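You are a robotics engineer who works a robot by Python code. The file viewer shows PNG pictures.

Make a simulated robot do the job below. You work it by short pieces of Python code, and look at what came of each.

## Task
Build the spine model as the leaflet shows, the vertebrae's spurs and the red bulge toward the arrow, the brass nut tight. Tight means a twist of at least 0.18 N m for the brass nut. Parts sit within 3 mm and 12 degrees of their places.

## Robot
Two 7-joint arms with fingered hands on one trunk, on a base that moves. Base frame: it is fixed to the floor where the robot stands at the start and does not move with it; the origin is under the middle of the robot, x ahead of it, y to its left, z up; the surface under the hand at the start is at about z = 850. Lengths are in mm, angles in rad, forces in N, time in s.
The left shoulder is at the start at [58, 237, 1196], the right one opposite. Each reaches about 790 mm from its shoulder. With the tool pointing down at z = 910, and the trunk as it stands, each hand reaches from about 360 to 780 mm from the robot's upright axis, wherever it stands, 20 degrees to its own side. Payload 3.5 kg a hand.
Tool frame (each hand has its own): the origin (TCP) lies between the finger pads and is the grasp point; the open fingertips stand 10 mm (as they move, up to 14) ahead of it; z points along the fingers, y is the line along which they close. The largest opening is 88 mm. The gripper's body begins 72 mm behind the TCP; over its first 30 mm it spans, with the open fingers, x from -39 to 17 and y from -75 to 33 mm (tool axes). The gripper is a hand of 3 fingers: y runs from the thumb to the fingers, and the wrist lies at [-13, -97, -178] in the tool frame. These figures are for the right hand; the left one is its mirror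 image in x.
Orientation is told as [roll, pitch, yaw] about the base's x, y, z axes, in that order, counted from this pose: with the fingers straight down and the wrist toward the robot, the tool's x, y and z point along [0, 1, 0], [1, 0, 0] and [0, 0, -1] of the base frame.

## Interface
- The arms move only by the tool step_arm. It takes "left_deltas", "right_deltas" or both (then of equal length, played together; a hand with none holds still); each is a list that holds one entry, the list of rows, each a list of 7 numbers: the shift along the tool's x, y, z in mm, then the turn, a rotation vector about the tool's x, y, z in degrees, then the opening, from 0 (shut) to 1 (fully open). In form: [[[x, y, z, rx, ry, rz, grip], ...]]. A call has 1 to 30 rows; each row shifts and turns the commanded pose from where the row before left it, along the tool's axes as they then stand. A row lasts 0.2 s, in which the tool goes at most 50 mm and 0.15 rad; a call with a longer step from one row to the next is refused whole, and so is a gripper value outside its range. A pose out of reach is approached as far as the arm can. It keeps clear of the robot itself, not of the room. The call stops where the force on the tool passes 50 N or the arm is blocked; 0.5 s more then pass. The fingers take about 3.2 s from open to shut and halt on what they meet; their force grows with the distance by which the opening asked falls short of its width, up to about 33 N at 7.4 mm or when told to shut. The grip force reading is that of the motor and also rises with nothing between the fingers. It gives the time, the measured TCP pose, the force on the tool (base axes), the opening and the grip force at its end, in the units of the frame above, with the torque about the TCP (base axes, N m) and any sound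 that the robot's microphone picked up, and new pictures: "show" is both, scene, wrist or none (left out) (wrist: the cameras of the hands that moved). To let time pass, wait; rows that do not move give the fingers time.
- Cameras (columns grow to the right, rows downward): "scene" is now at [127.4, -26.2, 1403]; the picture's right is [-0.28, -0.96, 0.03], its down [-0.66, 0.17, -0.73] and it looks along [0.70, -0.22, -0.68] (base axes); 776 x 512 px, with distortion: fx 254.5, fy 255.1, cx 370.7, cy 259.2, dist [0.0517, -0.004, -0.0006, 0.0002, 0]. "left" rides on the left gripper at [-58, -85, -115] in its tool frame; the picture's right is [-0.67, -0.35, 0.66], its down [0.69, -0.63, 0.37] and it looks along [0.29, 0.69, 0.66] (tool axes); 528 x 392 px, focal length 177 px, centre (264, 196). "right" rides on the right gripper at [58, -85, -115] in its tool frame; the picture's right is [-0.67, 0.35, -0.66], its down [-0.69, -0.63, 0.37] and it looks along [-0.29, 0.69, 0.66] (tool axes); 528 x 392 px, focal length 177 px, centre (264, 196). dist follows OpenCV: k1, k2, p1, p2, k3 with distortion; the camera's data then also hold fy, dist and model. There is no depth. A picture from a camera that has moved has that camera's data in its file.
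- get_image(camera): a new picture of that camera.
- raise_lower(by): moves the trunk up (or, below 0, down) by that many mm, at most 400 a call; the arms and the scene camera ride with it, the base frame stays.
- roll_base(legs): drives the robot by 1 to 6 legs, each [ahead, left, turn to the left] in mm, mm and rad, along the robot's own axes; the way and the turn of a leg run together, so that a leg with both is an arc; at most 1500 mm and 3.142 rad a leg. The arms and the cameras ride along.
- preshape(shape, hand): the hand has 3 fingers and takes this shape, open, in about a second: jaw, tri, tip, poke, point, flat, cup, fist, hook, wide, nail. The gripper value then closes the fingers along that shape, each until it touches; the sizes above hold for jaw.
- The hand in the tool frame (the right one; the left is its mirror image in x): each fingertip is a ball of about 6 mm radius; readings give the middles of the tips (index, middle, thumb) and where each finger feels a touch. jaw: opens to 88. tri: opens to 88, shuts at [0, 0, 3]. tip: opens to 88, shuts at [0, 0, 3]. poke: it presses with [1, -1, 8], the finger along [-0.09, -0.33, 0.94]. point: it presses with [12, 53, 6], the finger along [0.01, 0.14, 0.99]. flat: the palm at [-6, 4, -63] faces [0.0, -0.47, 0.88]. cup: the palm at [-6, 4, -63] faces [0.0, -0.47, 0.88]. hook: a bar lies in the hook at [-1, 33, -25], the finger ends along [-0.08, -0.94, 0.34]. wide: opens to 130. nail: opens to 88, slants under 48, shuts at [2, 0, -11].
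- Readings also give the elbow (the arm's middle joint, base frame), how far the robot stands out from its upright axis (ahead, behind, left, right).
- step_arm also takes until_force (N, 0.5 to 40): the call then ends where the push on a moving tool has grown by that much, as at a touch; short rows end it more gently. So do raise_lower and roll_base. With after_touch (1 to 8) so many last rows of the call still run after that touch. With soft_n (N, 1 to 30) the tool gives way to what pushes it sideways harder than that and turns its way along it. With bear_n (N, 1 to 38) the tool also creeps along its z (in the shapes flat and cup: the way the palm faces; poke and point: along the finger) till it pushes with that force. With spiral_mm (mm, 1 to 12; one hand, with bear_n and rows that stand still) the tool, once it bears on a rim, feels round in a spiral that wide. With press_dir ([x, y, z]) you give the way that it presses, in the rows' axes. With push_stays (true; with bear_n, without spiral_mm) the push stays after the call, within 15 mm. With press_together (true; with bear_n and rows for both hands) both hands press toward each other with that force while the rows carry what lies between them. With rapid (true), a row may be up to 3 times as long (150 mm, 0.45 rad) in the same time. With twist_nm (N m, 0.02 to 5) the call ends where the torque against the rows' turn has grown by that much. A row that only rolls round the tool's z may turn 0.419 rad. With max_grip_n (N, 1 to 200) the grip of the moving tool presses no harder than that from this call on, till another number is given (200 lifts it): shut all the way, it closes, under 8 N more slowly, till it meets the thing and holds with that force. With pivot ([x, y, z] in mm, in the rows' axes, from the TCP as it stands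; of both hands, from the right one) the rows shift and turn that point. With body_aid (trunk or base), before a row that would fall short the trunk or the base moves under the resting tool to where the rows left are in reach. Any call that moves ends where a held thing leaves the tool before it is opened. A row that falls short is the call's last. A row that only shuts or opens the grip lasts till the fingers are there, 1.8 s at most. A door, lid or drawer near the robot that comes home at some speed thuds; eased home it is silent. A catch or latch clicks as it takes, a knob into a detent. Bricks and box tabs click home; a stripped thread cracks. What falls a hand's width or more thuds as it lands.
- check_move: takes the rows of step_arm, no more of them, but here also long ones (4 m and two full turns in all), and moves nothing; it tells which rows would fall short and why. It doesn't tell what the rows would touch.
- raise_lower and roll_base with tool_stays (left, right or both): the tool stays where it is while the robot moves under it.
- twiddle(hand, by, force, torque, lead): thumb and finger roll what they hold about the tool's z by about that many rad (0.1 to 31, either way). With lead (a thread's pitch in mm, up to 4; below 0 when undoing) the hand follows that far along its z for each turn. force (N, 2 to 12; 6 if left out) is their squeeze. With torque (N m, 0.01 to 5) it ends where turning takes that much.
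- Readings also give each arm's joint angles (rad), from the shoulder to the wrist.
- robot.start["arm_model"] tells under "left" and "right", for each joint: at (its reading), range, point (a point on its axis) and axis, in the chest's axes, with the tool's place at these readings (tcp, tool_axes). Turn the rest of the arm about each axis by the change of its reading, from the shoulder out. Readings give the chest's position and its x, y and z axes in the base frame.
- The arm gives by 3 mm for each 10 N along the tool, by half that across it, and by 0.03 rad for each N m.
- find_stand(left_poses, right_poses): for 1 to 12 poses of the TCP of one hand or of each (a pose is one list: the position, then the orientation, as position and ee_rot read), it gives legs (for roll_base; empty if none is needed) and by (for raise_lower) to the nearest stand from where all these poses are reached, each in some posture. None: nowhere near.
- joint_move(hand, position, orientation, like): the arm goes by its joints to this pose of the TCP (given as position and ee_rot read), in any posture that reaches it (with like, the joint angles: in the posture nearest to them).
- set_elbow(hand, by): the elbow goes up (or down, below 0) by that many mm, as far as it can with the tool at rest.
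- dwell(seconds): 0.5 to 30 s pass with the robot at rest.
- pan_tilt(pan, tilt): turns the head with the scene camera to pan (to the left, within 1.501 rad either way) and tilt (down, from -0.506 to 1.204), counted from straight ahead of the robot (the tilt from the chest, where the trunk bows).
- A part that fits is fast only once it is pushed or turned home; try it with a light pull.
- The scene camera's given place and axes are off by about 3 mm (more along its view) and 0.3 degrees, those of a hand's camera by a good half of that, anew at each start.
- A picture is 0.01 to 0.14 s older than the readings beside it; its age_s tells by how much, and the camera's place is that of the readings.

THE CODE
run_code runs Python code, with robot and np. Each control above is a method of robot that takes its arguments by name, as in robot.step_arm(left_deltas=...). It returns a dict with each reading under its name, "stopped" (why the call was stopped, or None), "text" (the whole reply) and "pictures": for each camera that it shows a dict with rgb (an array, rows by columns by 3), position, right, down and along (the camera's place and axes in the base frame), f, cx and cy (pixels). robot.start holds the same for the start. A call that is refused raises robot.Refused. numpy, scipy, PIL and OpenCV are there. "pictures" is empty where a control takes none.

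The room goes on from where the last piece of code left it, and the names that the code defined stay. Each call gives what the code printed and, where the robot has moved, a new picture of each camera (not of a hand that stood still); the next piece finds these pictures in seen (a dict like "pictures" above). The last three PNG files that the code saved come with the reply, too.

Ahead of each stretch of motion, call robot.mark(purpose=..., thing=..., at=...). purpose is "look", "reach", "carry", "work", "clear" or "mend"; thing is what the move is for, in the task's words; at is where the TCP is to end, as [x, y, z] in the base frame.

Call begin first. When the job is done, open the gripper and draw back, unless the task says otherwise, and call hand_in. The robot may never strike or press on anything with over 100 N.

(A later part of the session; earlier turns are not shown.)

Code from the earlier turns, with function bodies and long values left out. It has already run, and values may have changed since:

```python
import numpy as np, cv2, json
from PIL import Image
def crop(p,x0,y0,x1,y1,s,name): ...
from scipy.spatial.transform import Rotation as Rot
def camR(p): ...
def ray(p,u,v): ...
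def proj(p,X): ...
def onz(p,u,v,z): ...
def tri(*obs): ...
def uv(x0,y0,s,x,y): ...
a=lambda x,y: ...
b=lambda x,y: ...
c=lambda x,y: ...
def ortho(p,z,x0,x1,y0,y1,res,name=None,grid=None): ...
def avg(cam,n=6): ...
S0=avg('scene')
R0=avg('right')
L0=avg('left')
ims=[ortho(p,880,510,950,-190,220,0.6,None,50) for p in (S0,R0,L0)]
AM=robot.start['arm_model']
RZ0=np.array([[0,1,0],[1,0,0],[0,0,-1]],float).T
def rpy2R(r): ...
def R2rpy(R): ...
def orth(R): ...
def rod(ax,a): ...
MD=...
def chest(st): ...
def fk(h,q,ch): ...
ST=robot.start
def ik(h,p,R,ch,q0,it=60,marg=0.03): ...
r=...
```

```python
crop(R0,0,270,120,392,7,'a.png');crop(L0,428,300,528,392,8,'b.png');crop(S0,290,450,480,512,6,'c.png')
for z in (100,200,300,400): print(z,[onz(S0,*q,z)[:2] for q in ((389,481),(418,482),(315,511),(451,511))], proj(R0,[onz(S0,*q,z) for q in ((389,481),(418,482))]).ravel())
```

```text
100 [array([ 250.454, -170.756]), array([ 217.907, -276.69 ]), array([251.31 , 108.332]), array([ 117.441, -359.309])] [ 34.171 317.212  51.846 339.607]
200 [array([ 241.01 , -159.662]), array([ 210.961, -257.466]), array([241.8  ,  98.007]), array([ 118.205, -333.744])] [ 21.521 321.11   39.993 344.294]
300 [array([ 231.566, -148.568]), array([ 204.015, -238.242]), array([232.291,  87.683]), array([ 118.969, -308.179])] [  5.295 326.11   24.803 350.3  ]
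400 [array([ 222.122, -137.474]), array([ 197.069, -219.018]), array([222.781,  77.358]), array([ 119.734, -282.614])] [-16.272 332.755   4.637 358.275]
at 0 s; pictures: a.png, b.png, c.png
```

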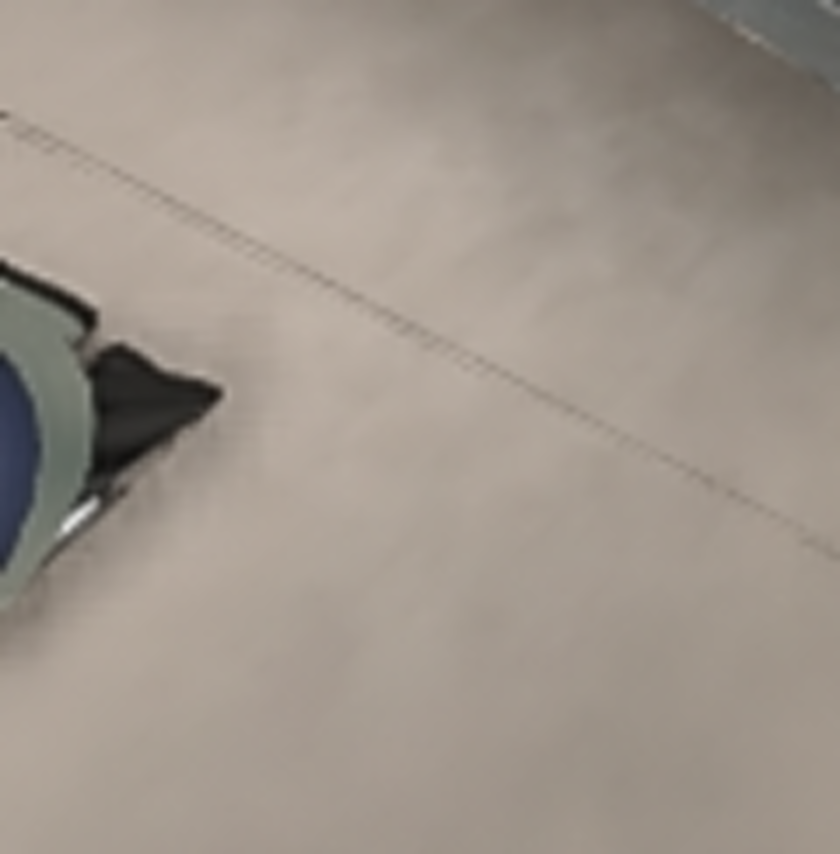

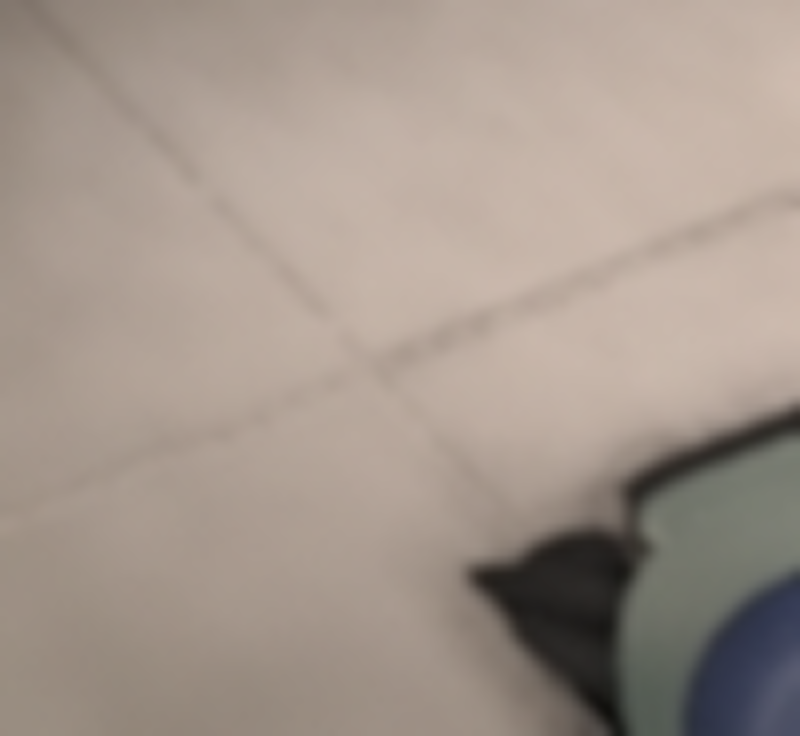

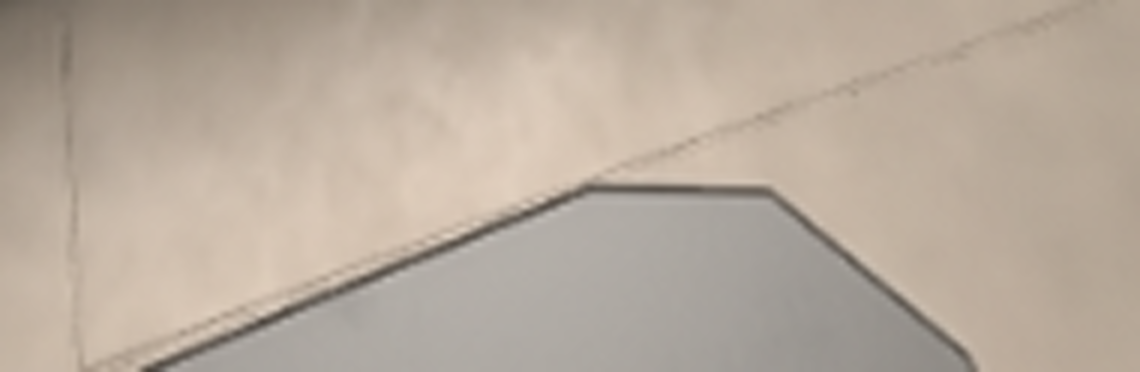

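```python
for z in (0,50,100,200,300):
    print(z,'R tip',onz(R0,*uv(0,270,7,224,392),z)[:2],'R body',onz(R0,*uv(0,270,7,97,318),z)[:2],onz(R0,*uv(0,270,7,0,260),z)[:2],'side',onz(R0,*uv(0,270,7,5,610),z)[:2],'L tip',onz(L0,*uv(428,300,8,468,573),z)[:2],'L body',onz(L0,*uv(428,300,8,622,490),z)[:2])
for z in (0,100,200,300): print(z,onz(S0,262,449,z),onz(S0,452,392,z))
for h in('left','right'):
    r=robot.check_move(**{h+'_deltas':[[[0,300,0,0,0,0,1]]]});print(r)
```

```text
0 R tip [ 216.337 -181.806] R body [ 221.69  -105.084] [226.097 -48.356] side [ 116.54  -189.503] L tip [208.251 189.67 ] L body [213.936 114.846]
50 R tip [ 222.574 -184.511] R body [ 227.724 -110.713] [231.962 -56.147] side [ 126.581 -191.915] L tip [218.176 186.245] L body [223.628 114.491]
100 R tip [ 228.812 -187.217] R body [ 233.757 -116.343] [237.827 -63.939] side [ 136.621 -194.327] L tip [228.101 182.819] L body [233.319 114.136]
200 R tip [ 241.286 -192.628] R body [ 245.823 -127.602] [249.558 -79.521] side [ 156.702 -199.152] L tip [247.951 175.969] L body [252.703 113.427]
300 R tip [ 253.76  -198.039] R body [ 257.889 -138.86 ] [261.288 -95.104] side [ 176.783 -203.976] L tip [267.8   169.118] L body [272.086 112.717]
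0 [514.886 318.073   0.   ] [ 491.244 -608.739    0.   ]
100 [487.268 293.535 100.   ] [ 465.311 -567.218  100.   ]
200 [459.649 268.997 200.   ] [ 439.378 -525.697  200.   ]
300 [432.031 244.458 300.   ] [ 413.444 -484.176  300.   ]
{'stopped': None, 'text': 'left hand would fall short: row 1 (row 1: the arm is stretched; short by 95.0 mm and 0.0 rad; no clear posture reaches the last pose from here; it does with the base 200.0 mm ahead and 0.0 to the left; with body_aid the robot looks for a place from which the rows are in reach)\nleft fingertips at the last pose, as now bent (base frame): [[883.0, 162.0, 1106.0], [884.0, 176.0, 1105.0], [784.0, 167.0, 1107.0]]', 'left hand would fall short': 'row 1 (row 1: the arm is stretched; short by 95.0 mm and 0.0 rad; no clear posture reaches the last pose from here; it does with the base 200.0 mm ahead and 0.0 to the left; with body_aid the robot looks for a place from which the rows are in reach)', 'left fingertips at the last pose, as now bent (base frame)': [[883.0, 162.0, 1106.0], [884.0, 176.0, 1105.0], [784.0, 167.0, 1107.0]], 'pictures': {}}
{'stopped': None, 'text': 'right hand would fall short: row 1 (row 1: the arm is stretched; short by 50.0 mm and 0.0 rad; no clear posture reaches the last pose from here; it does with the base 100.0 mm ahead and 0.0 to the left; it does with the tool turned by [0.0, -0.524, 0.0] rad about the base axes; with body_aid the robot looks for a place from which the rows are in reach)\nright fingertips at the last pose, as now bent (base frame): [[813.0, -305.0, 1196.0], [814.0, -319.0, 1195.0], [714.0, -310.0, 1197.0]]', 'right hand would fall short': 'row 1 (row 1: the arm is stretched; short by 50.0 mm and 0.0 rad; no clear posture reaches the last pose from here; it does with the base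 100.0 mm ahead and 0.0 to the left; it does with the tool turned by [0.0, -0.524, 0.0] rad about the base axes; with body_aid the robot looks for a place from which the rows are in reach)', 'right fingertips at the last pose, as now bent (base frame)': [[813.0, -305.0, 1196.0], [814.0, -319.0, 1195.0], [714.0, -310.0, 1197.0]], 'pictures': {}}
at 0 s; pictures: scene
```

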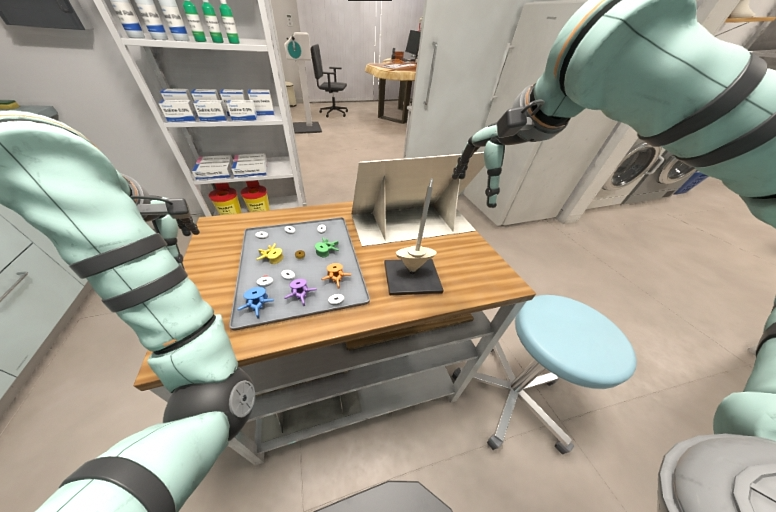

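```python
D=np.pi/180
def Rt(phi,t=30,pitch=0): return rpy2R([t*D,pitch*D,phi*D])
def Rz(a): return rod([0,0,1],a)
def rows_of(poses,p0,R0_,g):
    rows=[];p,R=np.array(p0,float),R0_
    for i,(pp,RR) in enumerate(poses):
        gi=g[i] if hasattr(g,'__len__') else g
        rows.append([float(v) for v in np.r_[R.T@(np.array(pp)-p),Rot.from_matrix(R.T@RR).as_rotvec()/D,gi]]);p,R=np.array(pp,float),RR
    return rows
def chk(poses,base=None,h='right',st=None):
    st=st or ST
    if base is not None:
        bx,by,th,dz=base; cx,cy,ct=st['robot x, y, heading']
        poses=[(Rz(ct-th)@(np.array(p)-[bx,by,dz])+[cx,cy,0],Rz(ct-th)@R) for p,R in poses]
    r=robot.check_move(**{h+'_deltas':[rows_of(poses,st[h+'_position'],rpy2R(st[h+'_ee_rot']),1)]})
    return r['text'].split('\n')[0]
parts=dict(blue=(618,126,93,-102),purple=(623,19,95,-102),orange=(658,-86,87,-102),yellow=(764,77,-33,-102),green=(758,-63,-165,-102),
 dA=(559,-72,0,-12),dR=(673,108,-8,-12),dB=(684,46,-45,-12),dC=(893,120,-35,-12),dD=(902,29,-68,-12),dE=(882,-78,-100,-12),nut=(757,5,0,-12))
ROD=np.array([585,-299.5])
def trip(n,t=30):
    x,y,f,f2=parts[n]
    ps=[([x,y,1000],Rt(f,t)),([x,y,860],Rt(f,t)),([x,y,950],Rt(f,t)),([(x+585)/2,(y-300)/2,1170],Rt((f+f2)/2,t)),([585,-300,1190],Rt(f2,t)),([585,-300,970],Rt(f2,t))]
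    return ps
for base in [(135,60,.55,0),(135,100,.55,-50),(190,100,0,-80)]:
    print(base)
    for n in parts: print(' ',n,chk(trip(n),base)[:260])
```

```text
(135, 60, 0.55, 0)
  blue right hand would fall short: row 5, 6 (row 5: joint 4 at its end (1 is at the shoulder); short by 178.0 mm and 1.414 rad; another posture of the arm reaches the last pose; with body_aid the robot looks for a place from which the rows are in reach)
  purple right hand would fall short: row 5, 6 (row 5: joint 4 at its end (1 is at the shoulder); short by 103.0 mm and 1.1 rad; another posture of the arm reaches the last pose; with body_aid the robot looks for a place from which the rows are in reach)
  orange right hand would fall short: row 5, 6 (row 5: joint 1, 4, 7 at its end (1 is at the shoulder); short by 40.0 mm and 0.593 rad; another posture of the arm reaches the last pose; with body_aid the robot looks for a place from which the rows are in reach)
  yellow right hand would fall short: row 6 (row 6: joint 4, 6 at its end (1 is at the shoulder); short by 178.0 mm and 0.0 rad; another posture of the arm reaches the last pose; with body_aid the robot looks for a place from which the rows are in reach)
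  green right hand would fall short: row 1, 2, 3, 4, 5, 6 (row 1: joint 5 at its end (1 is at the shoulder); short by 115.0 mm and 1.431 rad; another posture of the arm reaches the last pose; with body_aid the robot looks for a place from which the rows are in reach)
  dA right hand would fall short: row 1, 2, 3, 4, 5, 6 (row 1: joint 2, 4 at its end (1 is at the shoulder); short by 109.0 mm and 0.314 rad; another posture of the arm reaches the last pose; with body_aid the robot looks for a place from which the rows are in reac
  dR every row is in reach
  dB right hand would fall short: row 1, 4, 5, 6 (row 1: joint 7 at its end (1 is at the shoulder); short by 44.0 mm and 0.314 rad; another posture of the arm reaches the last pose; with body_aid the robot looks for a place from which the rows are in reach)
  dC every row is in reach
  dD every row is in reach
  dE right hand would fall short: row 1, 2 (row 1: joint 7 at its end (1 is at the shoulder); short by 103.0 mm and 0.838 rad; another posture of the arm reaches the last pose; with body_aid the robot looks for a place from which the rows are in reach)
  nut every row is in reach
(135, 100, 0.55, -50)
  blue right hand would fall short: row 5, 6 (row 5: joint 1, 7 at its end (1 is at the shoulder); short by 76.0 mm and 0.628 rad; another posture of the arm reaches the last pose; with body_aid the robot looks for a place from which the rows are in reach)
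  purple right hand would fall short: row 5, 6 (row 5: joint 1, 7 at its end (1 is at the shoulder); short by 50.0 mm and 0.559 rad; another posture of the arm reaches the last pose; with body_aid the robot looks for a place from which the rows are in reach)
  orange right hand would fall short: row 1, 5, 6 (row 1: joint 5 at its end (1 is at the shoulder); short by 9.0 mm and 0.052 rad; another posture of the arm reaches the last pose; with body_aid the robot looks for a place from which the rows are in reach)
  yellow right hand would fall short: row 6 (row 6: joint 4, 6 at its end (1 is at the shoulder); short by 77.0 mm and 0.0 rad; another posture of the arm reaches the last pose; with body_aid the robot looks for a place from which the rows are in reach)
  green right hand would fall short: row 1, 2, 3, 4, 5, 6 (row 1: joint 5 at its end (1 is at the shoulder); short by 116.0 mm and 1.571 rad; another posture of the arm reaches the last pose; with body_aid the robot looks for a place from which the rows are in reach)
  dA right hand would fall short: row 1, 2, 3, 4 (row 1: joint 4 at its end (1 is at the shoulder); short by 79.0 mm and 0.244 rad; another posture of the arm reaches the last pose; with body_aid the robot looks for a place from which the rows are in reach)
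  dR every row is in reach
  dB right hand would fall short: row 1, 2, 3, 4 (row 1: joint 7 at its end (1 is at the shoulder); short by 25.0 mm and 0.244 rad; another posture of the arm reaches the last pose; with body_aid the robot looks for a place from which the rows are in reach)
  dC every row is in reach
  dD every row is in reach
  dE right hand would fall short: row 1, 2, 3, 4, 5, 6 (row 1: joint 3, 7 at its end (1 is at the shoulder); short by 82.0 mm and 0.681 rad; another posture of the arm reaches the last pose; with body_aid the robot looks for a place from which the rows are in reach
  nut every row is in reach
(190, 100, 0, -80)
  blue right hand would fall short: row 5, 6 (row 5: joint 1, 7 at its end (1 is at the shoulder); short by 64.0 mm and 0.506 rad; another posture of the arm reaches the last pose; with body_aid the robot looks for a place from which the rows are in reach)
  purple right hand would fall short: row 5, 6 (row 5: joint 7 at its end (1 is at the shoulder); short by 52.0 mm and 0.559 rad; another posture of the arm reaches the last pose; with body_aid the robot looks for a place from which the rows are in reach)
  orange right hand would fall short: row 5, 6 (row 5: joint 2, 7 at its end (1 is at the shoulder); short by 5.0 mm and 0.087 rad; another posture of the arm reaches the last pose; with body_aid the robot looks for a place from which the rows are in reach)
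  yellow right hand would fall short: row 5, 6 (row 5: joint 1, 7 at its end (1 is at the shoulder); short by 156.0 mm and 0.454 rad; another posture of the arm reaches the last pose; with body_aid the robot looks for a place from which the rows are in reach)
  green right hand would fall short: row 1, 2, 3, 4, 5, 6 (row 1: joint 3, 7 at its end (1 is at the shoulder); short by 108.0 mm and 1.484 rad; another posture of the arm reaches the last pose; with body_aid the robot looks for a place from which the rows are in reac
  dA right hand would fall short: row 1, 2, 3, 4 (row 1: joint 4 at its end (1 is at the shoulder); short by 17.0 mm and 0.035 rad; another posture of the arm reaches the last pose; with body_aid the robot looks for a place from which the rows are in reach)
  dR every row is in reach
  dB right hand would fall short: row 1, 2, 3, 4 (row 1: joint 7 at its end (1 is at the shoulder); short by 40.0 mm and 0.14 rad; another posture of the arm reaches the last pose; with body_aid the robot looks for a place from which the rows are in reach)
  dC every row is in reach
  dD every row is in reach
  dE every row is in reach
  nut every row is in reach
at 0 s; pictures: scene
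```

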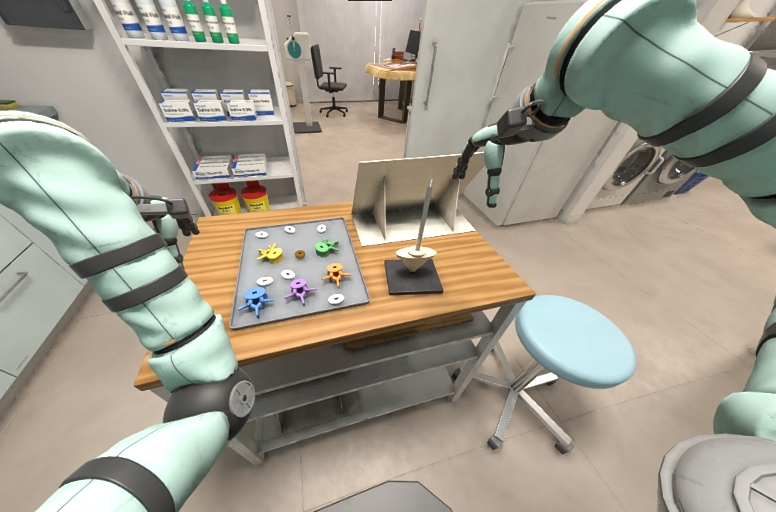

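```python
def rodv(ax,a):
    x,y,z=ax;K=np.array([[0,-z,y],[z,0,-x],[-y,x,0]]);a=np.asarray(a)[...,None,None]
    return np.eye(3)+np.sin(a)*K+(1-np.cos(a))*(K@K)
mv=lambda R,v:np.einsum('...ij,...j->...i',R,v)
def sp1(w,u,v):
    u=u-(u@w)[...,None]*w;v=v-(v@w)[...,None]*w
    return np.arctan2(np.cross(u,v)@w,(u*v).sum(-1))
def sp2(w1,w2,u,v,s):
    c=w1@w2;al=(c*(u@w2)-v@w1)/(c*c-1);be=(c*(v@w1)-u@w2)/(c*c-1);n=np.cross(w1,w2)
    g2=((u*u).sum(-1)-al**2-be**2-2*al*be*c)/(n@n)
    g=s*np.sqrt(np.where(g2>=0,g2,np.nan));z=al[...,None]*w1+be[...,None]*w2+g[...,None]*n
    return sp1(w1,z,v),sp1(w2,u,z)
wrap=lambda a:(a+np.pi)%(2*np.pi)-np.pi
def aik(h,p,R,ch,q1s):
    m=MD[h];ax=m['ax'];pt=m['pt'];at=m['at']
    p=ch[1].T@(np.array(p,float)-ch[0]);Rr=ch[1].T@R@m['R'].T
    W=p+Rr@(pt[5]-m['tcp'])
    R1=rodv(ax[0],q1s-at[0]);W1=mv(R1.transpose(0,2,1),W-pt[0])+pt[0]-pt[1]
    u=pt[5]-pt[3];v=pt[1]-pt[3];w=ax[3];up=u-(u@w)*w;vp=v-(v@w)*w
    d2=(W1**2).sum(-1)-((u-v)@w)**2;t0=sp1(w,u,v)
    cc=(up@up+vp@vp-d2)/2/np.linalg.norm(up)/np.linalg.norm(vp)
    ac=np.arccos(np.where(abs(cc)<=1,cc,np.nan));t4=t0-ac
    R4=rodv(w,t4);W4=mv(R4,u)+pt[3]-pt[1];out=[]
    for s in(1,-1):
        t2,t3=sp2(ax[1],ax[2],W4,W1,s)
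        Ra=R1@rodv(ax[1],t2)@rodv(ax[2],t3)@R4;Rw=Ra.transpose(0,2,1)@Rr
        for s2 in(1,-1):
            t5,t6=sp2(ax[4],ax[5],np.broadcast_to(ax[6],W1.shape),mv(Rw,ax[6]),s2)
            R7=(rodv(ax[4],t5)@rodv(ax[5],t6)).transpose(0,2,1)@Rw
            t7=sp1(ax[6],np.broadcast_to(ax[5],W1.shape),mv(R7,ax[5]))
            q=np.stack([q1s-at[0],t2,t3,t4,t5,t6,t7],1)+at;q[:,1:]=wrap(q[:,1:]);out.append(q)
    return np.array(out)
def margin(h,q):
    r=MD[h]['rng'];return np.nan_to_num(np.minimum(q-r[:,0],r[:,1]-q).min(-1),nan=-9)
Q1=np.linspace(-1.1,2.9,81)
CH0=chest(robot.start)
def chb(base):
    bx,by,th,dz=base;return Rz(th)@CH0[0]+[bx,by,dz],Rz(th)@CH0[1]
p,R,_,_=fk('right',ST['right_joint angles'],CH0)
print(aik('right',p,R,CH0,np.array([1.257])))
CAMP={'right':np.array([58,-85,-115.]),'left':np.array([-58,-85,-115.])}
CAMR={h:rpy2R(robot.start[h+'_ee_rot']).T@camR(robot.start['pictures'][h]) for h in CAMP}
def vcam(p,R,h='right'):
    Rc=R@CAMR[h];return dict(position=p+R@CAMP[h],right=Rc[:,0],down=Rc[:,1],along=Rc[:,2],f=177.1,cx=264,cy=196)
hm=np.zeros((392,528),np.uint8);cv2.fillPoly(hm,[np.array([(262,182),(320,155),(370,165),(410,205),(450,170),(528,165),(528,392),(400,392),(385,320),(335,255),(280,275),(222,302),(210,280),(265,235),(275,205)])],1)
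cardpts=np.array([[801+149*s,-198-420*w,1118-260*s] for s in(0.05,.5,.95) for w in (0.03,.25,.5,.75,.97)])
es=np.array([149,0,-260])/299.7
def card_d(X):
    X=np.atleast_2d(X);r=X-[801,-198,1118];s=np.clip(r@es,0,300);w=np.clip(-r[:,1],0,430)
    return np.linalg.norm(r-s[:,None]*es-w[:,None]*np.array([0,-1,0]),axis=1)
def rod_d(X):
    X=np.atleast_2d(X);return np.linalg.norm(X-np.c_[np.tile(ROD,(len(X),1)),np.clip(X[:,2],850,1162)],axis=1)
HS=np.array([[0,50,0,18],[0,-50,0,15],[0,45,-40,25],[0,-45,-40,20],[0,0,-75,35],[-10,-45,-110,45],[58,-85,-115,35],[-13,-97,-178,60]],float)
def spheres(h,q,ch):
    p,R,pts,_=fk(h,q,ch);s=np.linspace(0,1,7)[:,None];hs=HS[:,:3]*([1,1,1] if h=='right' else [-1,1,1])
    X=np.vstack([pts[1]+s*(pts[3]-pts[1]),pts[3]+s*(pts[5]-pts[3]),p+hs@R.T]);return X,np.r_[np.full(14,58.),HS[:,3]]
def lookscore(q,ch,verb=False):
    p,R,pts,_=fk('right',q,ch);c=vcam(p,R)
    X,r=spheres('right',q,ch);cl=min((card_d(X)-r).min(),(rod_d(X)-r).min())
    z=(cardpts-c['position'])@c['along']
    if z.min()<20:return -10+z.min()/1000
    u=proj(c,cardpts);J=np.stack([proj(c,cardpts+es)-u,proj(c,cardpts+[0,1,0])-u],2);sv=np.linalg.svd(J,compute_uv=False)[:,1]
    out=np.maximum(0,np.maximum(-u,u-[527,391])).sum(1);ui=np.clip(u,0,[527,391]).astype(int);occ=hm[ui[:,1],ui[:,0]]
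    if verb:print(p,R2rpy(R),'cam',c['position'],'clear',cl,'\n',sv.reshape(3,5),u[[0,4,10,14]].ravel(),occ.sum())
    return np.log(sv).mean()-out.sum()/200-occ.sum()*.2-max(0,45-cl)/20-0.02*np.abs(q-ST['right_joint angles']).sum()
rng=np.random.default_rng(0)
def optlook(base,n=1500):
    ch=chb(base);r=MD['right']['rng'];lo=r[:,0]+.15;hi=r[:,1]-.15;lo[3]=.4;res=[]
    c=[]
    for i in range(1500):
        q=rng.uniform(lo,hi);q[3]=.4;q[0]=rng.uniform(1.3,2.2);q[1]=rng.uniform(0,1.2);c.append((lookscore(q,ch),q))
    c.sort(key=lambda x:-x[0])
    for s,q in c[:5]:
        for i in range(n):
            q2=np.clip(q+rng.normal(0,1,7)*rng.choice([.02,.08,.25])*[.3,.3,1,.3,1,1,1],lo,hi);s2=lookscore(q2,ch)
            if s2>s:s,q=s2,q2
        res.append((s,q))
    res.sort(key=lambda x:-x[0]);return res
for base in [(135,0,.55,0),(135,-150,.55,0),(190,-100,0,0)]:
    res=optlook(base,1000);print(base)
    for s,q in res[:2]:print(round(s,2),q);lookscore(q,chb(base),True)
```

```text
[[[ 1.257  0.217  0.566  2.005    nan    nan    nan]]

 [[ 1.257  0.217  0.566  2.005    nan    nan    nan]]

 [[ 1.257  1.538 -0.565  2.005  2.049 -1.847  1.386]]

 [[ 1.257  1.538 -0.565  2.005 -2.262  1.847 -2.925]]]
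(135, 0, 0.55, 0)
-0.93 [ 1.814  0.762  1.778  0.611 -0.363  2.712 -2.477]
[ 793.899 -311.961 1168.476] [-0.004  0.008 -2.496] cam [ 896.174 -308.076 1283.969] clear 45.56920838613591 
 [[0.951 0.86  0.725 0.596 0.504]
 [0.691 0.626 0.547 0.47  0.411]
 [0.519 0.474 0.424 0.375 0.335]] [235.715 354.091 149.743  31.818  47.943 389.51   25.24  121.868] 0
-1.37 [ 1.397  1.004  0.442  0.4    2.108  2.464 -2.426]
[ 906.603 -253.292 1108.722] [ 0.067  0.618 -1.83 ] cam [ 955.212 -265.585 1254.667] clear 45.54560418373443 
 [[0.929 0.92  0.713 0.558 0.458]
 [0.465 0.452 0.395 0.332 0.285]
 [0.262 0.255 0.236 0.212 0.19 ]] [320.616 305.771 446.854   0.305 202.267 217.384 283.061  61.054] 1
(135, -150, 0.55, 0)
-0.7 [ 1.173  0.22  -2.346  0.445  1.27  -2.507  0.984]
[ 787.343 -152.431  955.628] [-2.573  0.113  0.038] cam [ 688.07  -143.159  837.845] clear 52.625246045525614 
 [[0.592 0.558 0.517 0.479 0.448]
 [0.696 0.643 0.588 0.54  0.502]
 [0.776 0.721 0.66  0.604 0.56 ]] [204.394 267.073  -5.944 175.492 266.228  82.877  12.874  -0.103] 0
-1.25 [ 1.747  0.56   1.284  0.488 -0.67  -2.708  2.439]
[ 840.541 -327.752 1180.582] [-0.139  0.021 -1.714] cam [ 924.909 -256.293 1288.238] clear 51.54596017710888 
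 [[1.108 0.774 0.487 0.314 0.226]
 [0.651 0.476 0.338 0.242 0.184]
 [0.413 0.318 0.241 0.185 0.148]] [169.294 389.081 279.544 134.06    4.109 297.293 180.851 135.733] 0
(190, -100, 0, 0)
-1.06 [ 2.012  0.766 -2.295  0.493 -1.621  2.548 -2.333]
[ 758.669 -405.653 1157.738] [-0.4    0.559 -2.091] cam [ 857.774 -430.265 1273.437] clear 46.75357601973762 
 [[0.731 0.794 0.84  0.794 0.71 ]
 [0.457 0.479 0.488 0.473 0.444]
 [0.308 0.316 0.318 0.311 0.299]] [ 80.868 382.945 289.646   4.647   2.357 230.248 134.944   0.959] 0
-1.08 [ 1.922  0.811 -1.953  0.449 -2.017  2.712 -2.352]
[ 760.586 -416.121 1155.177] [-0.412  0.564 -2.193] cam [ 857.508 -451.245 1270.01 ] clear 47.8615565208915 
 [[0.644 0.737 0.838 0.858 0.811]
 [0.418 0.456 0.489 0.5   0.491]
 [0.288 0.305 0.32  0.326 0.324]] [103.105 390.854 273.697  -3.031  15.127 248.274 112.434   1.445] 0
at 0 s; pictures: none, as the robot has not moved
```

```python
def elbows(h,q,ch):
    m=MD[h];e=np.broadcast_to(m['pt'][3],(len(q),3))
    for i in(2,1,0): e=mv(rodv(m['ax'][i],q[:,i]-m['at'][i]),e-m['pt'][i])+m['pt'][i]
    return e
def feas(p,R,ch,h='right',br=(0,2)):
    with np.errstate(invalid='ignore'):
        Q=aik(h,p,R,ch,Q1)[list(br)].reshape(-1,7);mg=margin(h,Q);e=elbows(h,Q,ch)
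        bad=(np.abs(e[:,1])<200)&(e[:,0]<200);mg[bad]=-9
    i=mg.argmax();return mg[i],Q[i]
def yawline(p,ch,t=30,h='right',br=(0,2)):
    s=''
    for f in range(-180,181,10):
        m,q=feas(p,Rt(f,t),ch,h,br);s+=('|' if f%90==0 else '')+('.' if m<0.02 else str(min(9,int(m*10))))
    return s
for base in [(135,60,.55,0),(135,160,.55,0),(190,100,0,0),(60,100,0,0),(190,250,0,0)]:
    print(base);ch=chb(base)
    for n,p in [('rodtop',[585,-300,1200]),('rodmid',[585,-300,1060]),('rodbot',[585,-300,970])]+[(n,[v[0],v[1],862]) for n,v in parts.items()]:
        print('  %-7s'%n,yawline(p,ch),'   ',yawline(p,ch,br=(1,3)),parts.get(n,[0]*3)[2])
```

```text
(135, 60, 0.55, 0)
  rodtop  |465432110|000112234|554433332|222334432|4     |765432110|000112234|554554332|222334577|7 0
  rodmid  |35432100.|.....0123|456655444|334453221|3     |5543210..|.....0123|456666554|444555676|5 0
  rodbot  |244432100|...001233|456433444|333343211|2     |655432100|...001233|456776666|666776666|6 0
  blue    |110012346|666544333|334456789|765432222|1     |666666665|543344333|111256678|999999877|6 93
  purple  |111234565|543322111|223455676|544333322|1     |777766654|333322111|223445678|999999988|7 95
  orange  |323456654|332222223|345678765|422233443|3     |777765543|232222122|345667899|999999877|7 87
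  yellow  |.....5577|765446667|789999986|.........|.     |.....5554|455664421|126678986|.........|. -33
  green   |.44456778|754555556|778999874|4........|.     |.46666544|546553223|378999997|4........|. -165
  dA      |233454332|110....00|112234556|443332222|2     |776554332|110...001|112234556|777888887|7 0
  dR      |.32123456|677655444|455678997|765433...|.     |.45556655|444555432|.11476789|999754...|. -8
  dB      |332134566|765444333|445678866|543322223|3     |556666654|434544320|113677899|999876555|5 -45
  dC      |.........|..4468999|9862.....|.........|.     |.........|..4455434|8562.....|.........|. -35
  dD      |.........|455668999|9971.....|.........|.     |.........|555654345|9551.....|.........|. -68
  dE      |.......34|567889999|9985.....|.........|.     |.......67|866544446|6675.....|.........|. -100
  nut     |...445677|765445556|678999865|4........|.     |...565554|445644312|248789997|5........|. 0
(135, 160, 0.55, 0)
  rodtop  |676544322|223345665|4433222..|....14423|6     |876543322|222345665|4443222..|....14679|8 0
  rodmid  |565432211|111234567|776655444|444343212|5     |765432211|111234567|776655444|444445678|7 0
  rodbot  |465433222|222334556|765455553|212343212|4     |765433221|122334555|566665566|666666678|7 0
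  blue    |111234566|543322111|223445676|654332222|1     |877766654|333322111|123445678|999999988|8 93
  purple  |223456543|221111111|234456765|332333333|2     |877765543|221111111|233456789|999999988|8 95
  orange  |334576543|322222334|566787643|222233454|3     |777654433|322222234|566789999|999998888|7 87
  yellow  |..3445777|765555566|778999866|3........|.     |..3565554|436554222|367889996|3........|. -33
  green   |544567876|565555667|899998653|.........|5     |566665555|665433345|888999863|.........|5 -165
  dA      |345432211|0.0000112|223455654|323344322|3     |655432211|0.0000112|223455677|888888877|6 0
  dR      |321234567|654333333|345678977|543333333|3     |666666554|344433311|124567899|999998777|6 -8
  dB      |332345776|544332233|455678876|333333344|3     |677765543|324332212|245678999|999988777|6 -45
  dC      |........0|455668999|9975.....|.........|.     |........2|565654344|9565.....|.........|. -35
  dD      |.......05|567898999|986......|.........|.     |.......37|777653448|566......|.........|. -68
  dE      |......356|678999999|984......|.........|.     |......688|776434477|784......|.........|. -100
  nut     |353456787|655555556|789999763|4........|3     |356666544|556542233|478999986|4........|3 0
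(190, 100, 0, 0)
  rodtop  |122222333|212233455|554432223|20...0231|1     |322222233|222233445|555688764|20...0243|3 0
  rodmid  |012343222|100112234|565332221|111233320|0     |444443222|111112233|445789998|655443434|4 0
  rodbot  |124543221|211112334|566542222|222234311|1     |555543221|100011334|567899999|876665555|5 0
  blue    |....12233|445654555|556778987|6553.....|.     |....12233|334346542|101375578|8764.....|. 93
  purple  |.01234566|665444333|445678987|654321100|.     |555555554|434544320|113656789|999876655|5 95
  orange  |012346666|654444444|567899775|433222221|0     |555665544|444443001|255678999|987654555|5 87
  yellow  |........3|432356789|9999872..|.........|.     |........3|44455432.|2545672..|.........|. -33
  green   |.....6766|434677788|9999975..|.........|.     |.....5554|466542001|5556885..|.........|. -165
  dA      |122345654|322111111|223456676|543211111|1     |777665543|322111111|123445678|999999887|7 0
  dR      |......234|456545666|778999876|5........|.     |......233|444555431|.03746788|6........|. -8
  dB      |....34456|675456666|678999877|6........|.     |....34455|444565420|025556898|6........|. -45
  dC      |.........|......442|.........|.........|.     |.........|......442|.........|.........|. -35
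  dD      |.........|...467765|.........|.........|.     |.........|...455565|.........|.........|. -68
  dE      |.........|245789998|63.......|.........|.     |.........|455443476|43.......|.........|. -100
  nut     |......456|533467888|9999985..|.........|.     |......454|4565442.0|2746785..|.........|. 0
(60, 100, 0, 0)
  rodtop  |.10333434|444667788|754324...|.........|.     |.44333444|445566766|556874...|.........|. 0
  rodmid  |311346544|444555678|9864333..|........1|3     |434454443|332345665|5479974..|........1|4 0
  rodbot  |423567645|555556678|998743...|........1|4     |445554445|433233575|568986...|........1|4 0
  blue    |.........|332245678|9999874..|.........|.     |.........|234444321|1384574..|.........|. 93
  purple  |......456|543467888|9999986..|.........|.     |......345|45665420.|2645786..|.........|. 95
  orange  |.....3554|345678999|99996....|.........|.     |.....3445|666431013|85677....|.........|. 87
  yellow  |.........|....46665|1........|.........|.     |.........|....45565|1........|.........|. -33
  green   |.........|.35679998|6........|.........|.     |.........|.54444476|3........|.........|. -165
  dA      |.12356677|765555555|678999765|53.......|.     |.55565544|4565531.1|265678998|63.......|. 0
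  dR      |.........|.02345789|99874....|.........|.     |.........|.34443322|48354....|.........|. -8
  dB      |.........|113457899|99973....|.........|.     |.........|444443212|55453....|.........|. -45
  dC      |.........|.........|.........|.........|.     |.........|.........|.........|.........|. -35
  dD      |.........|.........|.........|.........|.     |.........|.........|.........|.........|. -68
  dE      |.........|.........|.........|.........|.     |.........|.........|.........|.........|. -100
  nut     |.........|..4567887|6........|.........|.     |.........|..5454467|3........|.........|. 0
(190, 250, 0, 0)
  rodtop  |356566554|455677776|54323....|......120|3     |665555544|445567776|57863....|......146|6 0
  rodmid  |345555433|344456787|6432233..|....03310|3     |545443433|333455655|5899863..|....03466|5 0
  rodbot  |356765444|444556789|8653332..|....13322|3     |554454344|334455556|7999752..|....23565|5 0
  blue    |001234666|654433333|345678986|54321100.|0     |666666554|334433311|125556899|999987766|6 93
  purple  |123456665|433322233|456787755|422222110|1     |666665433|433322112|356789999|999887766|6 95
  orange  |235677765|444444556|789867544|222.02332|2     |666554434|544311126|778999987|542.24455|6 87
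  yellow  |.....6765|444677889|9999973..|.........|.     |.....5554|566542102|5457873..|.........|. -33
  green   |...577654|357778899|99986....|.........|.     |...555446|753321249|57886....|.........|. -165
  dA      |345654332|211111223|456676443|333322112|3     |776543332|211111123|445678999|999988877|7 0
  dR      |112345667|765554445|567899876|543......|1     |345655544|345554200|147568999|864......|3 -8
  dB      |223456767|665544455|678998876|43......2|2     |456565444|455542001|375689998|64......2|4 -45
  dC      |.........|..4578987|5........|.........|.     |.........|..5444577|3........|.........|. -35
  dD      |.........|.56789876|.........|.........|.     |.........|.54545674|.........|.........|. -68
  dE      |........4|478999975|.........|.........|.     |........4|555445955|.........|.........|. -100
  nut     |...367765|446777789|999976...|.........|.     |...355545|665431014|857886...|.........|. 0
at 0 s; pictures: none, as the robot has not moved
```

```python
nrm=np.array([260,0,149])/299.7
def optlook2(base,n=1200):
    ch=chb(base);r=MD['right']['rng'];lo=r[:,0]+.15;hi=r[:,1]-.15;lo[3]=.45;hi[5]=-.3;res=[];c=[]
    for i in range(300):
        p=rng.uniform([720,-400,1170],[900,-150,1260]);R=rpy2R([rng.uniform(-.6,.6),rng.uniform(-.5,.6),rng.uniform(-3.1,3.1)])
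        m,q=feas(p,R,ch)
        if m>0:q=np.clip(q,lo,hi);c.append((lookscore(q,ch),q))
    c.sort(key=lambda x:-x[0])
    for s,q in c[:3]:
        for i in range(n):
            q2=np.clip(q+rng.normal(0,1,7)*rng.choice([.02,.08,.2])*[.3,.3,1,.3,1,1,1],lo,hi);s2=lookscore(q2,ch)
            if s2>s:s,q=s2,q2
        res.append((s,q))
    res.sort(key=lambda x:-x[0]);return res
for base in [(135,200,.55,0),(135,60,.55,0),(135,-50,.55,0)]:
    res=optlook2(base);print(base)
    for s,q in res[:2]:
        print(round(s,2),q);lookscore(q,chb(base),True);p,R,_,_=fk('right',q,chb(base));print(chk([(p,R)],base))
```

```text
(135, 200, 0.55, 0)
-0.92 [ 1.681  1.073  1.546  0.481 -1.124 -2.538  2.595]
[ 760.25  -260.251 1177.846] [ 0.005  0.004 -2.47 ] cam [ 862.188 -252.598 1293.449] clear 45.048988715341686 
 [[0.949 0.808 0.645 0.515 0.428]
 [0.657 0.574 0.484 0.405 0.347]
 [0.479 0.427 0.372 0.322 0.283]] [180.82  315.734 118.568   1.08    0.139 361.891   0.743  96.699] 0
right hand would fall short: row 1 (row 1: joint 3, 7 at its end (1 is at the shoulder); short by 169.0 mm and 1.152 rad; another posture of the arm reaches the last pose; with body_aid the robot looks for a place from which the rows are in reach)
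-1.0 [ 1.927  1.034  1.949  0.596 -1.847 -2.291  2.492]
[ 755.852 -247.616 1190.946] [ 0.002  0.013 -2.46 ] cam [ 857.05  -239.952 1307.197] clear 58.88895008628073 
 [[0.874 0.744 0.599 0.482 0.402]
 [0.608 0.532 0.451 0.38  0.327]
 [0.445 0.398 0.348 0.302 0.266]] [167.837 301.033 116.056   2.092  -0.035 345.45    3.879  93.601] 0
right hand would fall short: row 1 (row 1: joint 3, 7 at its end (1 is at the shoulder); short by 168.0 mm and 1.187 rad; another posture of the arm reaches the last pose; with body_aid the robot looks for a place from which the rows are in reach)
(135, 60, 0.55, 0)
-0.77 [ 1.815  1.037  1.835  0.485 -1.249 -2.649  2.664]
[ 769.918 -341.647 1171.506] [-0.167  0.125 -2.399] cam [ 874.114 -349.695 1285.05 ] clear 45.00974984844162 
 [[0.963 0.915 0.82  0.699 0.603]
 [0.679 0.641 0.585 0.521 0.466]
 [0.498 0.471 0.437 0.398 0.364]] [186.453 390.996 167.796   2.933  -2.838 363.823  18.505  73.766] 0
right hand would fall short: row 1 (row 1: joint 3, 7 at its end (1 is at the shoulder); short by 97.0 mm and 0.75 rad; another posture of the arm reaches the last pose; with body_aid the robot looks for a place from which the rows are in reach)
-0.91 [ 1.889  0.81   1.637  0.776 -1.16  -2.712  2.655]
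[ 755.098 -293.225 1211.42 ] [-0.117  0.097 -2.446] cam [ 857.549 -300.235 1326.609] clear 83.58416588669768 
 [[0.81  0.756 0.669 0.578 0.507]
 [0.582 0.545 0.496 0.444 0.4  ]
 [0.436 0.411 0.381 0.348 0.32 ]] [160.294 331.681 126.209   0.145  -0.531 337.372   0.878  78.282] 0
right hand would fall short: row 1 (row 1: joint 3, 7 at its end (1 is at the shoulder); short by 117.0 mm and 1.03 rad; another posture of the arm reaches the last pose; with body_aid the robot looks for a place from which the rows are in reach)
(135, -50, 0.55, 0)
-0.94 [ 2.222  0.645  2.224  1.116 -2.11  -2.075  2.532]
[ 752.062 -324.877 1171.592] [-0.094  0.13  -2.405] cam [ 850.062 -328.555 1290.742] clear 46.3013778038502 
 [[0.952 0.882 0.758 0.622 0.522]
 [0.613 0.569 0.508 0.442 0.386]
 [0.423 0.396 0.362 0.325 0.293]] [171.283 387.714 145.135  -4.961  -2.22  363.751  16.008  82.586] 0
right hand would fall short: row 1 (row 1: joint 3, 7 at its end (1 is at the shoulder); short by 87.0 mm and 0.995 rad; another posture of the arm reaches the last pose; with body_aid the robot looks for a place from which the rows are in reach)
-1.06 [ 1.992  0.317  1.8    1.274 -1.635 -2.264  2.547]
[ 736.452 -283.787 1177.176] [ 0.061  0.052 -2.48 ] cam [ 829.833 -275.555 1299.757] clear 51.70970903291966 
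 [[0.927 0.791 0.625 0.486 0.394]
 [0.569 0.501 0.423 0.351 0.298]
 [0.383 0.344 0.301 0.261 0.229]] [163.099 362.327  98.445  10.432   3.099 387.187  -0.294 118.117] 0
right hand would fall short: row 1 (row 1: joint 3, 7 at its end (1 is at the shoulder); short by 91.0 mm and 1.274 rad; another posture of the arm reaches the last pose; with body_aid the robot looks for a place from which the rows are in reach)
at 0 s; pictures: scene
```

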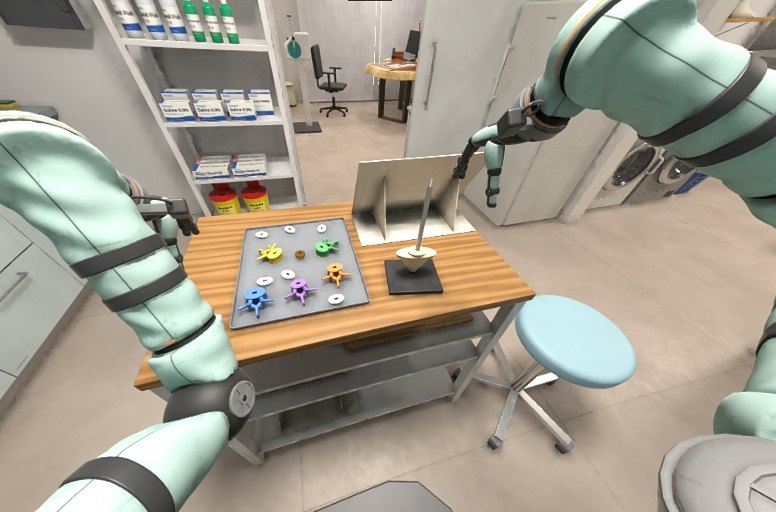

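```python
np.set_printoptions(precision=2)
def swivel(h,Q,ch,p,R):
    m=MD[h];e=elbows(h,Q,ch);S=np.array([36.5,-238 if h=='right' else 238,20]);W=ch[1].T@(np.array(p)+R@np.array([-12.6 if h=='right' else 12.6,-96.9,-177.8])-ch[0])
    d=W-S;d/=np.linalg.norm(d);o=np.cross(d,[0,0,1]);o/=np.linalg.norm(o);up=np.cross(o,d)
    if h=='left':o=-o
    return np.arctan2((e-S)@o,-(e-S)@up)/D
Qf=np.linspace(-1.15,2.96,500)
def fam(p,R,ch,h='right',sw=range(-30,211,30)):
    with np.errstate(invalid='ignore'):
        A=aik(h,p,R,ch,Qf)
    for s in sw:
        l='%5d '%s
        for br in((0,2),(1,3)):
            Q=A[list(br)].reshape(-1,7);Q=Q[~np.isnan(Q).any(1)]
            if len(Q)==0:continue
            d=abs(wrap((swivel(h,Q,ch,p,R)-s)*D));c=Q[d<.06]
            if len(c)==0:l+=' '*52;continue
            mg=margin(h,c);i=mg.argmax();l+=' '.join('%5.2f'%v for v in c[i])+' m%5.2f  | '%mg[i]
        if l[6:].strip():print(l)
base=(135,200,.55,0);ch=chb(base)
for n,p,f,t in [('look',[760,-260,1185],-141,0),('rodtop V',[585,-300,1190],-102,30),('rodbot V',[585,-300,985],-102,30),('rodtop V2',[585,-300,1190],78,30),('rodtop D',[585,-300,1190],-12,30),('rodbot D',[585,-300,970],-12,30),('blue',[618,126,866],93,30),('orange',[658,-86,866],87,30),('green',[758,-63,866],-165,30),('dA',[559,-72,860],0,30),('dE',[882,-78,860],-100,30)]:
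    print(n);fam(p,Rt(f,t),ch)
```

```text
look
  150  2.00  1.45 -2.48  0.42  3.01 -2.75 -3.05 m-0.14  |  2.00  1.45 -2.48  0.42 -2.52  2.75 -2.29 m 0.09  | 
  210  2.01  1.22  2.56  0.42 -2.43 -2.36  2.73 m 0.01  |  2.01  1.22  2.56  0.42 -1.05  2.36 -2.18 m 0.01  | 
rodtop V
  -30  0.80  0.87  1.29  2.17  0.60 -3.05  1.80 m-0.19  |  0.80  0.87  1.29  2.17  0.78  3.05  1.97 m-0.19  | 
   60 -0.99  1.14  1.59  2.14  2.17 -2.82 -2.97 m 0.03  | -0.99  1.14  1.59  2.14  2.80  2.82 -2.34 m 0.04  | 
   90  1.62  2.77 -1.41  2.18  1.83 -2.02  2.86 m-0.21  |  1.62  2.77 -1.41  2.18 -2.66  2.02 -1.63 m-0.21  | 
  120  1.05  2.87 -1.31  2.17  1.81 -1.43  2.73 m-0.30  |  1.05  2.87 -1.31  2.17 -2.15  1.43 -1.23 m-0.30  | 
  150  0.53  2.99 -1.29  2.16  1.87 -0.88  2.57 m-0.42  |  0.53  2.99 -1.29  2.16 -1.73  0.88 -1.03 m-0.42  | 
  180  0.04  3.10 -1.34  2.15  2.26 -0.36  2.14 m-0.53  |  0.04  3.10 -1.34  2.15 -1.06  0.36 -1.19 m-0.53  | 
  210  2.63  0.66  1.68  2.18 -1.61 -0.35 -0.07 m 0.33  |  2.60  0.66  1.67  2.18  1.37  0.39  2.87 m 0.13  | 
rodbot V
  -30  0.58  0.25  1.61  2.29  0.12 -1.98  1.23 m 0.23  |  0.58  0.25  1.61  2.29  1.96  1.98  3.07 m-0.06  | 
    0  0.04  0.33  1.28  2.28  0.65 -2.35  2.02 m 0.23  |  0.04  0.33  1.28  2.28  2.04  2.35 -2.87 m 0.13  | 
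   30 -0.38  0.52  1.06  2.27  1.01 -2.40  2.57 m 0.24  | -0.38  0.52  1.06  2.27  2.33  2.40 -2.40 m 0.24  | 
   60 -0.69  0.72  0.95  2.26  1.15 -2.24  2.86 m 0.15  | -0.69  0.72  0.95  2.26  2.69  2.24 -1.89 m 0.17  | 
   90 -1.11  1.01  0.90  2.24  1.20 -1.89  3.10 m-0.10  |  1.88  2.79 -2.23  2.25 -3.08  1.69 -1.14 m-0.23  | 
  120  1.30  2.55 -2.04  2.27  1.06 -1.33 -3.00 m 0.01  |  1.30  2.55 -2.04  2.27 -2.83  1.33 -0.60 m 0.02  | 
  150  0.51  2.44 -1.57  2.29  0.96 -0.99 -2.70 m 0.12  |  0.51  2.44 -1.57  2.29 -2.71  0.99 -0.08 m 0.12  | 
  180  2.73  1.31  2.08  2.22  0.54 -0.73 -2.06 m 0.24  | -0.22  2.53 -1.13  2.28 -2.78  0.70  0.49 m 0.03  | 
  210  2.28  1.10  2.22  2.23  0.11 -0.67 -1.41 m 0.28  |  2.17  1.04  2.24  2.24  2.78  0.69  1.58 m 0.08  | 
rodtop V2
rodtop D
   30 -0.69  1.05  1.73  1.58  2.41 -2.21  1.09 m 0.46  | -0.63  1.05  1.74  1.58 -2.40  2.30  2.61 m 0.39  | 
   60 -1.09  1.01  1.65  1.58  2.45 -1.72  0.77 m 0.06  | -1.09  1.01  1.65  1.58 -1.75  1.72  2.85 m 0.06  | 
   90  1.49  2.82 -1.61  1.55  2.86 -1.32  0.25 m-0.25  |  1.49  2.82 -1.61  1.55 -1.03  1.32  2.65 m-0.25  | 
  120  1.03  2.79 -1.70  1.55 -2.91 -1.16 -0.19 m-0.22  |  1.03  2.79 -1.70  1.55 -0.40  1.16  2.32 m-0.22  | 
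  150  0.56  2.73 -1.77  1.56 -2.29 -1.25 -0.57 m-0.16  |  0.56  2.73 -1.77  1.56  0.16  1.25  1.88 m-0.16  | 
  180  0.06  2.66 -1.80  1.57 -1.68 -1.57 -0.74 m-0.09  |  0.06  2.66 -1.80  1.57  0.54  1.57  1.48 m-0.09  | 
  210  2.65  1.26  1.38  1.56 -1.06 -2.01 -0.74 m 0.32  |  2.65  1.26  1.38  1.56  0.74  2.01  1.07 m 0.32  | 
rodbot D
    0 -0.10  0.58  1.65  1.67  2.00 -2.46  0.80 m 0.40  | -0.02  0.59  1.71  1.67  3.01  2.63  1.84 m-0.15  | 
   30 -0.41  0.59  1.44  1.67  1.97 -1.97  0.61 m 0.74  | -0.46  0.60  1.41  1.67 -2.37  1.89  2.51 m 0.49  | 
   60 -0.79  0.69  1.19  1.67  2.07 -1.42  0.40 m 0.36  | -0.79  0.69  1.19  1.67 -1.88  1.42  2.73 m 0.27  | 
   90 -1.15  0.88  0.98  1.65  2.33 -0.94  0.10 m 0.00  | -1.15  0.88  0.98  1.65 -1.31  0.94  2.74 m 0.00  | 
  120  1.63  2.71 -2.31  1.61  3.00 -0.74 -0.51 m-0.14  |  1.54  2.66 -2.33  1.61 -0.34  0.71  2.12 m-0.09  | 
  150  1.07  2.41 -2.31  1.64 -2.25 -0.83 -1.20 m 0.15  |  1.07  2.41 -2.31  1.64  0.46  0.83  1.50 m 0.15  | 
  180  0.18  2.22 -1.85  1.67 -1.55 -1.21 -1.38 m 0.35  |  0.18  2.22 -1.85  1.67  0.92  1.21  1.10 m 0.35  | 
  210  2.30  1.63  1.99  1.58 -1.13 -1.57 -1.32 m 0.57  |  2.30  1.63  1.99  1.58  1.08  1.57  0.89 m 0.57  | 
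blue
   30  0.30  0.65  0.15  1.56  2.34 -2.35  0.18 m 0.52  |  0.30  0.65  0.15  1.56 -2.55  2.35  1.58 m 0.32  | 
   60  0.31  0.97 -0.20  1.56  2.37 -1.83 -0.14 m 0.49  |  0.32  1.00 -0.24  1.56 -1.87  1.79  1.86 m 0.95  | 
   90  0.50  1.27 -0.69  1.57  2.56 -1.41 -0.45 m 0.30  |  0.50  1.27 -0.69  1.57 -1.39  1.41  1.89 m 0.94  | 
  120  1.07  1.43 -1.56  1.59  2.92 -1.10 -0.86 m-0.06  |  1.12  1.43 -1.64  1.59 -0.77  1.09  1.66 m 0.92  | 
  150  1.66  1.27 -2.46  1.57 -2.76 -1.01 -1.36 m 0.10  |  1.65  1.28 -2.44  1.57 -0.17  1.01  1.25 m 0.12  | 
  180  1.86  0.91 -3.02  1.56 -2.03 -1.23 -1.75 m-0.45  |  1.86  0.91 -3.02  1.56  0.44  1.23  0.72 m-0.45  | 
  210  1.82  0.52  2.85  1.56 -1.38 -1.67 -1.81 m-0.29  |  1.82  0.52  2.85  1.56  0.75  1.67  0.32 m-0.29  | 
orange
   30  0.20  0.86  0.51  1.11  2.79 -2.94  0.22 m-0.08  |  0.21  0.84  0.53  1.12  3.01  3.09  0.46 m-0.23  | 
   60  0.11  1.08  0.18  1.11  2.65 -2.32 -0.31 m 0.22  |  0.10  1.12  0.11  1.11 -2.09  2.24  1.16 m 0.62  | 
   90  0.13  1.35 -0.30  1.11  2.85 -1.92 -0.67 m 0.02  |  0.16  1.38 -0.39  1.11 -1.45  1.87  1.23 m 0.99  | 
  120  0.59  1.57 -1.22  1.13 -3.06 -1.65 -1.04 m-0.20  |  0.46  1.55 -1.01  1.13 -1.01  1.68  1.14 m 1.02  | 
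  150  1.26  1.53 -2.25  1.13 -2.67 -1.58 -1.34 m 0.19  |  1.14  1.56 -2.06  1.13 -0.56  1.58  0.93 m 0.51  | 
  180  1.50  1.35 -2.82  1.11 -2.26 -1.64 -1.53 m-0.26  |  1.50  1.35 -2.82  1.11 -0.10  1.64  0.63 m-0.26  | 
  210  1.52  1.03  2.89  1.11 -1.56 -1.93 -1.67 m-0.33  |  1.52  1.03  2.89  1.11  0.33  1.93  0.22 m-0.33  | 
green
  -30  0.93  0.27  1.02  0.94 -0.02 -2.77 -2.40 m 0.09  |  0.93  0.27  1.02  0.94  0.70  2.77 -1.68 m 0.09  | 
   90  0.96  1.08 -1.10  0.94  2.42 -2.66 -1.55 m 0.20  |  0.96  1.08 -1.10  0.94 -2.94  2.66 -0.63 m-0.08  | 
  120  1.18  1.12 -1.61  0.94  2.48 -2.29 -1.81 m 0.38  |  1.24  1.11 -1.73  0.94 -2.20  2.21 -0.29 m 0.65  | 
  150  1.44  1.04 -2.23  0.94  2.70 -1.95 -2.07 m 0.17  |  1.44  1.04 -2.23  0.94 -1.72  1.95 -0.20 m 0.34  | 
  180  1.60  0.86 -2.80  0.93  3.05 -1.70 -2.35 m-0.23  |  1.60  0.86 -2.80  0.93 -1.12  1.70 -0.24 m-0.23  | 
  210  1.62  0.59  2.92  0.92 -2.67 -1.59 -2.67 m-0.35  |  1.62  0.59  2.92  0.92 -0.47  1.59 -0.47 m-0.35  | 
dA
  -30  0.41 -0.11  1.74  2.24  1.95 -2.90  0.76 m-0.04  |  0.41 -0.11  1.74  2.24  2.42  2.90  1.23 m-0.04  | 
    0 -0.07 -0.08  1.27  2.24  1.66 -2.14  0.54 m 0.28  | -0.07 -0.08  1.27  2.24 -2.96  2.14  2.20 m-0.10  | 
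   30 -0.47  0.15  0.88  2.22  1.56 -1.56  0.51 m 0.29  | -0.45  0.13  0.91  2.22 -2.53  1.60  2.71 m 0.29  | 
   60 -0.77  0.49  0.62  2.21  1.47 -1.01  0.54 m 0.31  | -0.72  0.42  0.66  2.21 -2.25  1.11  3.07 m-0.07  | 
   90 -0.97  0.82  0.46  2.20  1.34 -0.56  0.65 m 0.18  | -0.97  0.82  0.46  2.20 -2.09  0.56 -2.78 m 0.18  | 
  120  1.88  2.60 -2.80  2.17  0.01 -0.04  1.86 m-0.23  |  1.87  2.59 -2.80  2.17  2.69  0.04 -0.85 m-0.23  | 
  150  1.30  2.11 -2.57  2.20 -1.20 -0.64 -2.61 m-0.01  |  1.30  2.11 -2.57  2.20  1.62  0.64  0.20 m-0.01  | 
  180 -0.94  2.15 -0.48  2.20 -0.90 -1.06 -2.32 m 0.21  | -0.94  2.15 -0.48  2.20  1.67  1.06  0.24 m 0.21  | 
  210  1.64  1.20  2.79  2.18 -0.57 -1.75 -1.88 m-0.22  |  1.64  1.20  2.79  2.18  1.50  1.75  0.18 m-0.22  | 
dE
  -30  0.81  0.24  0.97  1.12 -0.61 -1.52  2.20 m 0.64  |  0.81  0.24  0.97  1.12  1.64  1.52 -1.83 m 0.64  | 
    0  0.65  0.41  0.58  1.11 -0.15 -1.78  2.47 m 0.53  |  0.64  0.44  0.53  1.11  1.92  1.80 -1.76 m 0.84  | 
   60  0.59  0.93 -0.33  1.11  0.85 -1.97  3.11 m-0.11  |  0.59  0.93 -0.33  1.11  2.70  1.97 -1.33 m 0.16  | 
   90  0.83  1.18 -1.03  1.12  1.25 -1.77 -2.98 m 0.03  |  0.83  1.18 -1.03  1.12 -2.99  1.77 -0.93 m-0.13  | 
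  120  1.21  1.23 -1.73  1.13  1.49 -1.50 -2.92 m 0.09  |  1.21  1.23 -1.73  1.13 -2.52  1.50 -0.64 m 0.34  | 
  150  1.48  1.14 -2.28  1.12  1.69 -1.24 -2.92 m 0.08  |  1.48  1.14 -2.28  1.12 -2.14  1.24 -0.47 m 0.28  | 
  180  1.66  0.91 -2.86  1.11  2.03 -0.90 -3.03 m-0.30  |  1.66  0.91 -2.86  1.11 -1.58  0.89 -0.36 m-0.30  | 
  210  1.67  0.61  2.92  1.11  2.67 -0.59  2.88 m-0.35  |  1.67  0.61  2.92  1.11 -0.77  0.59 -0.56 m-0.35  |
at 0 s; pictures: none, as the robot has not moved
```

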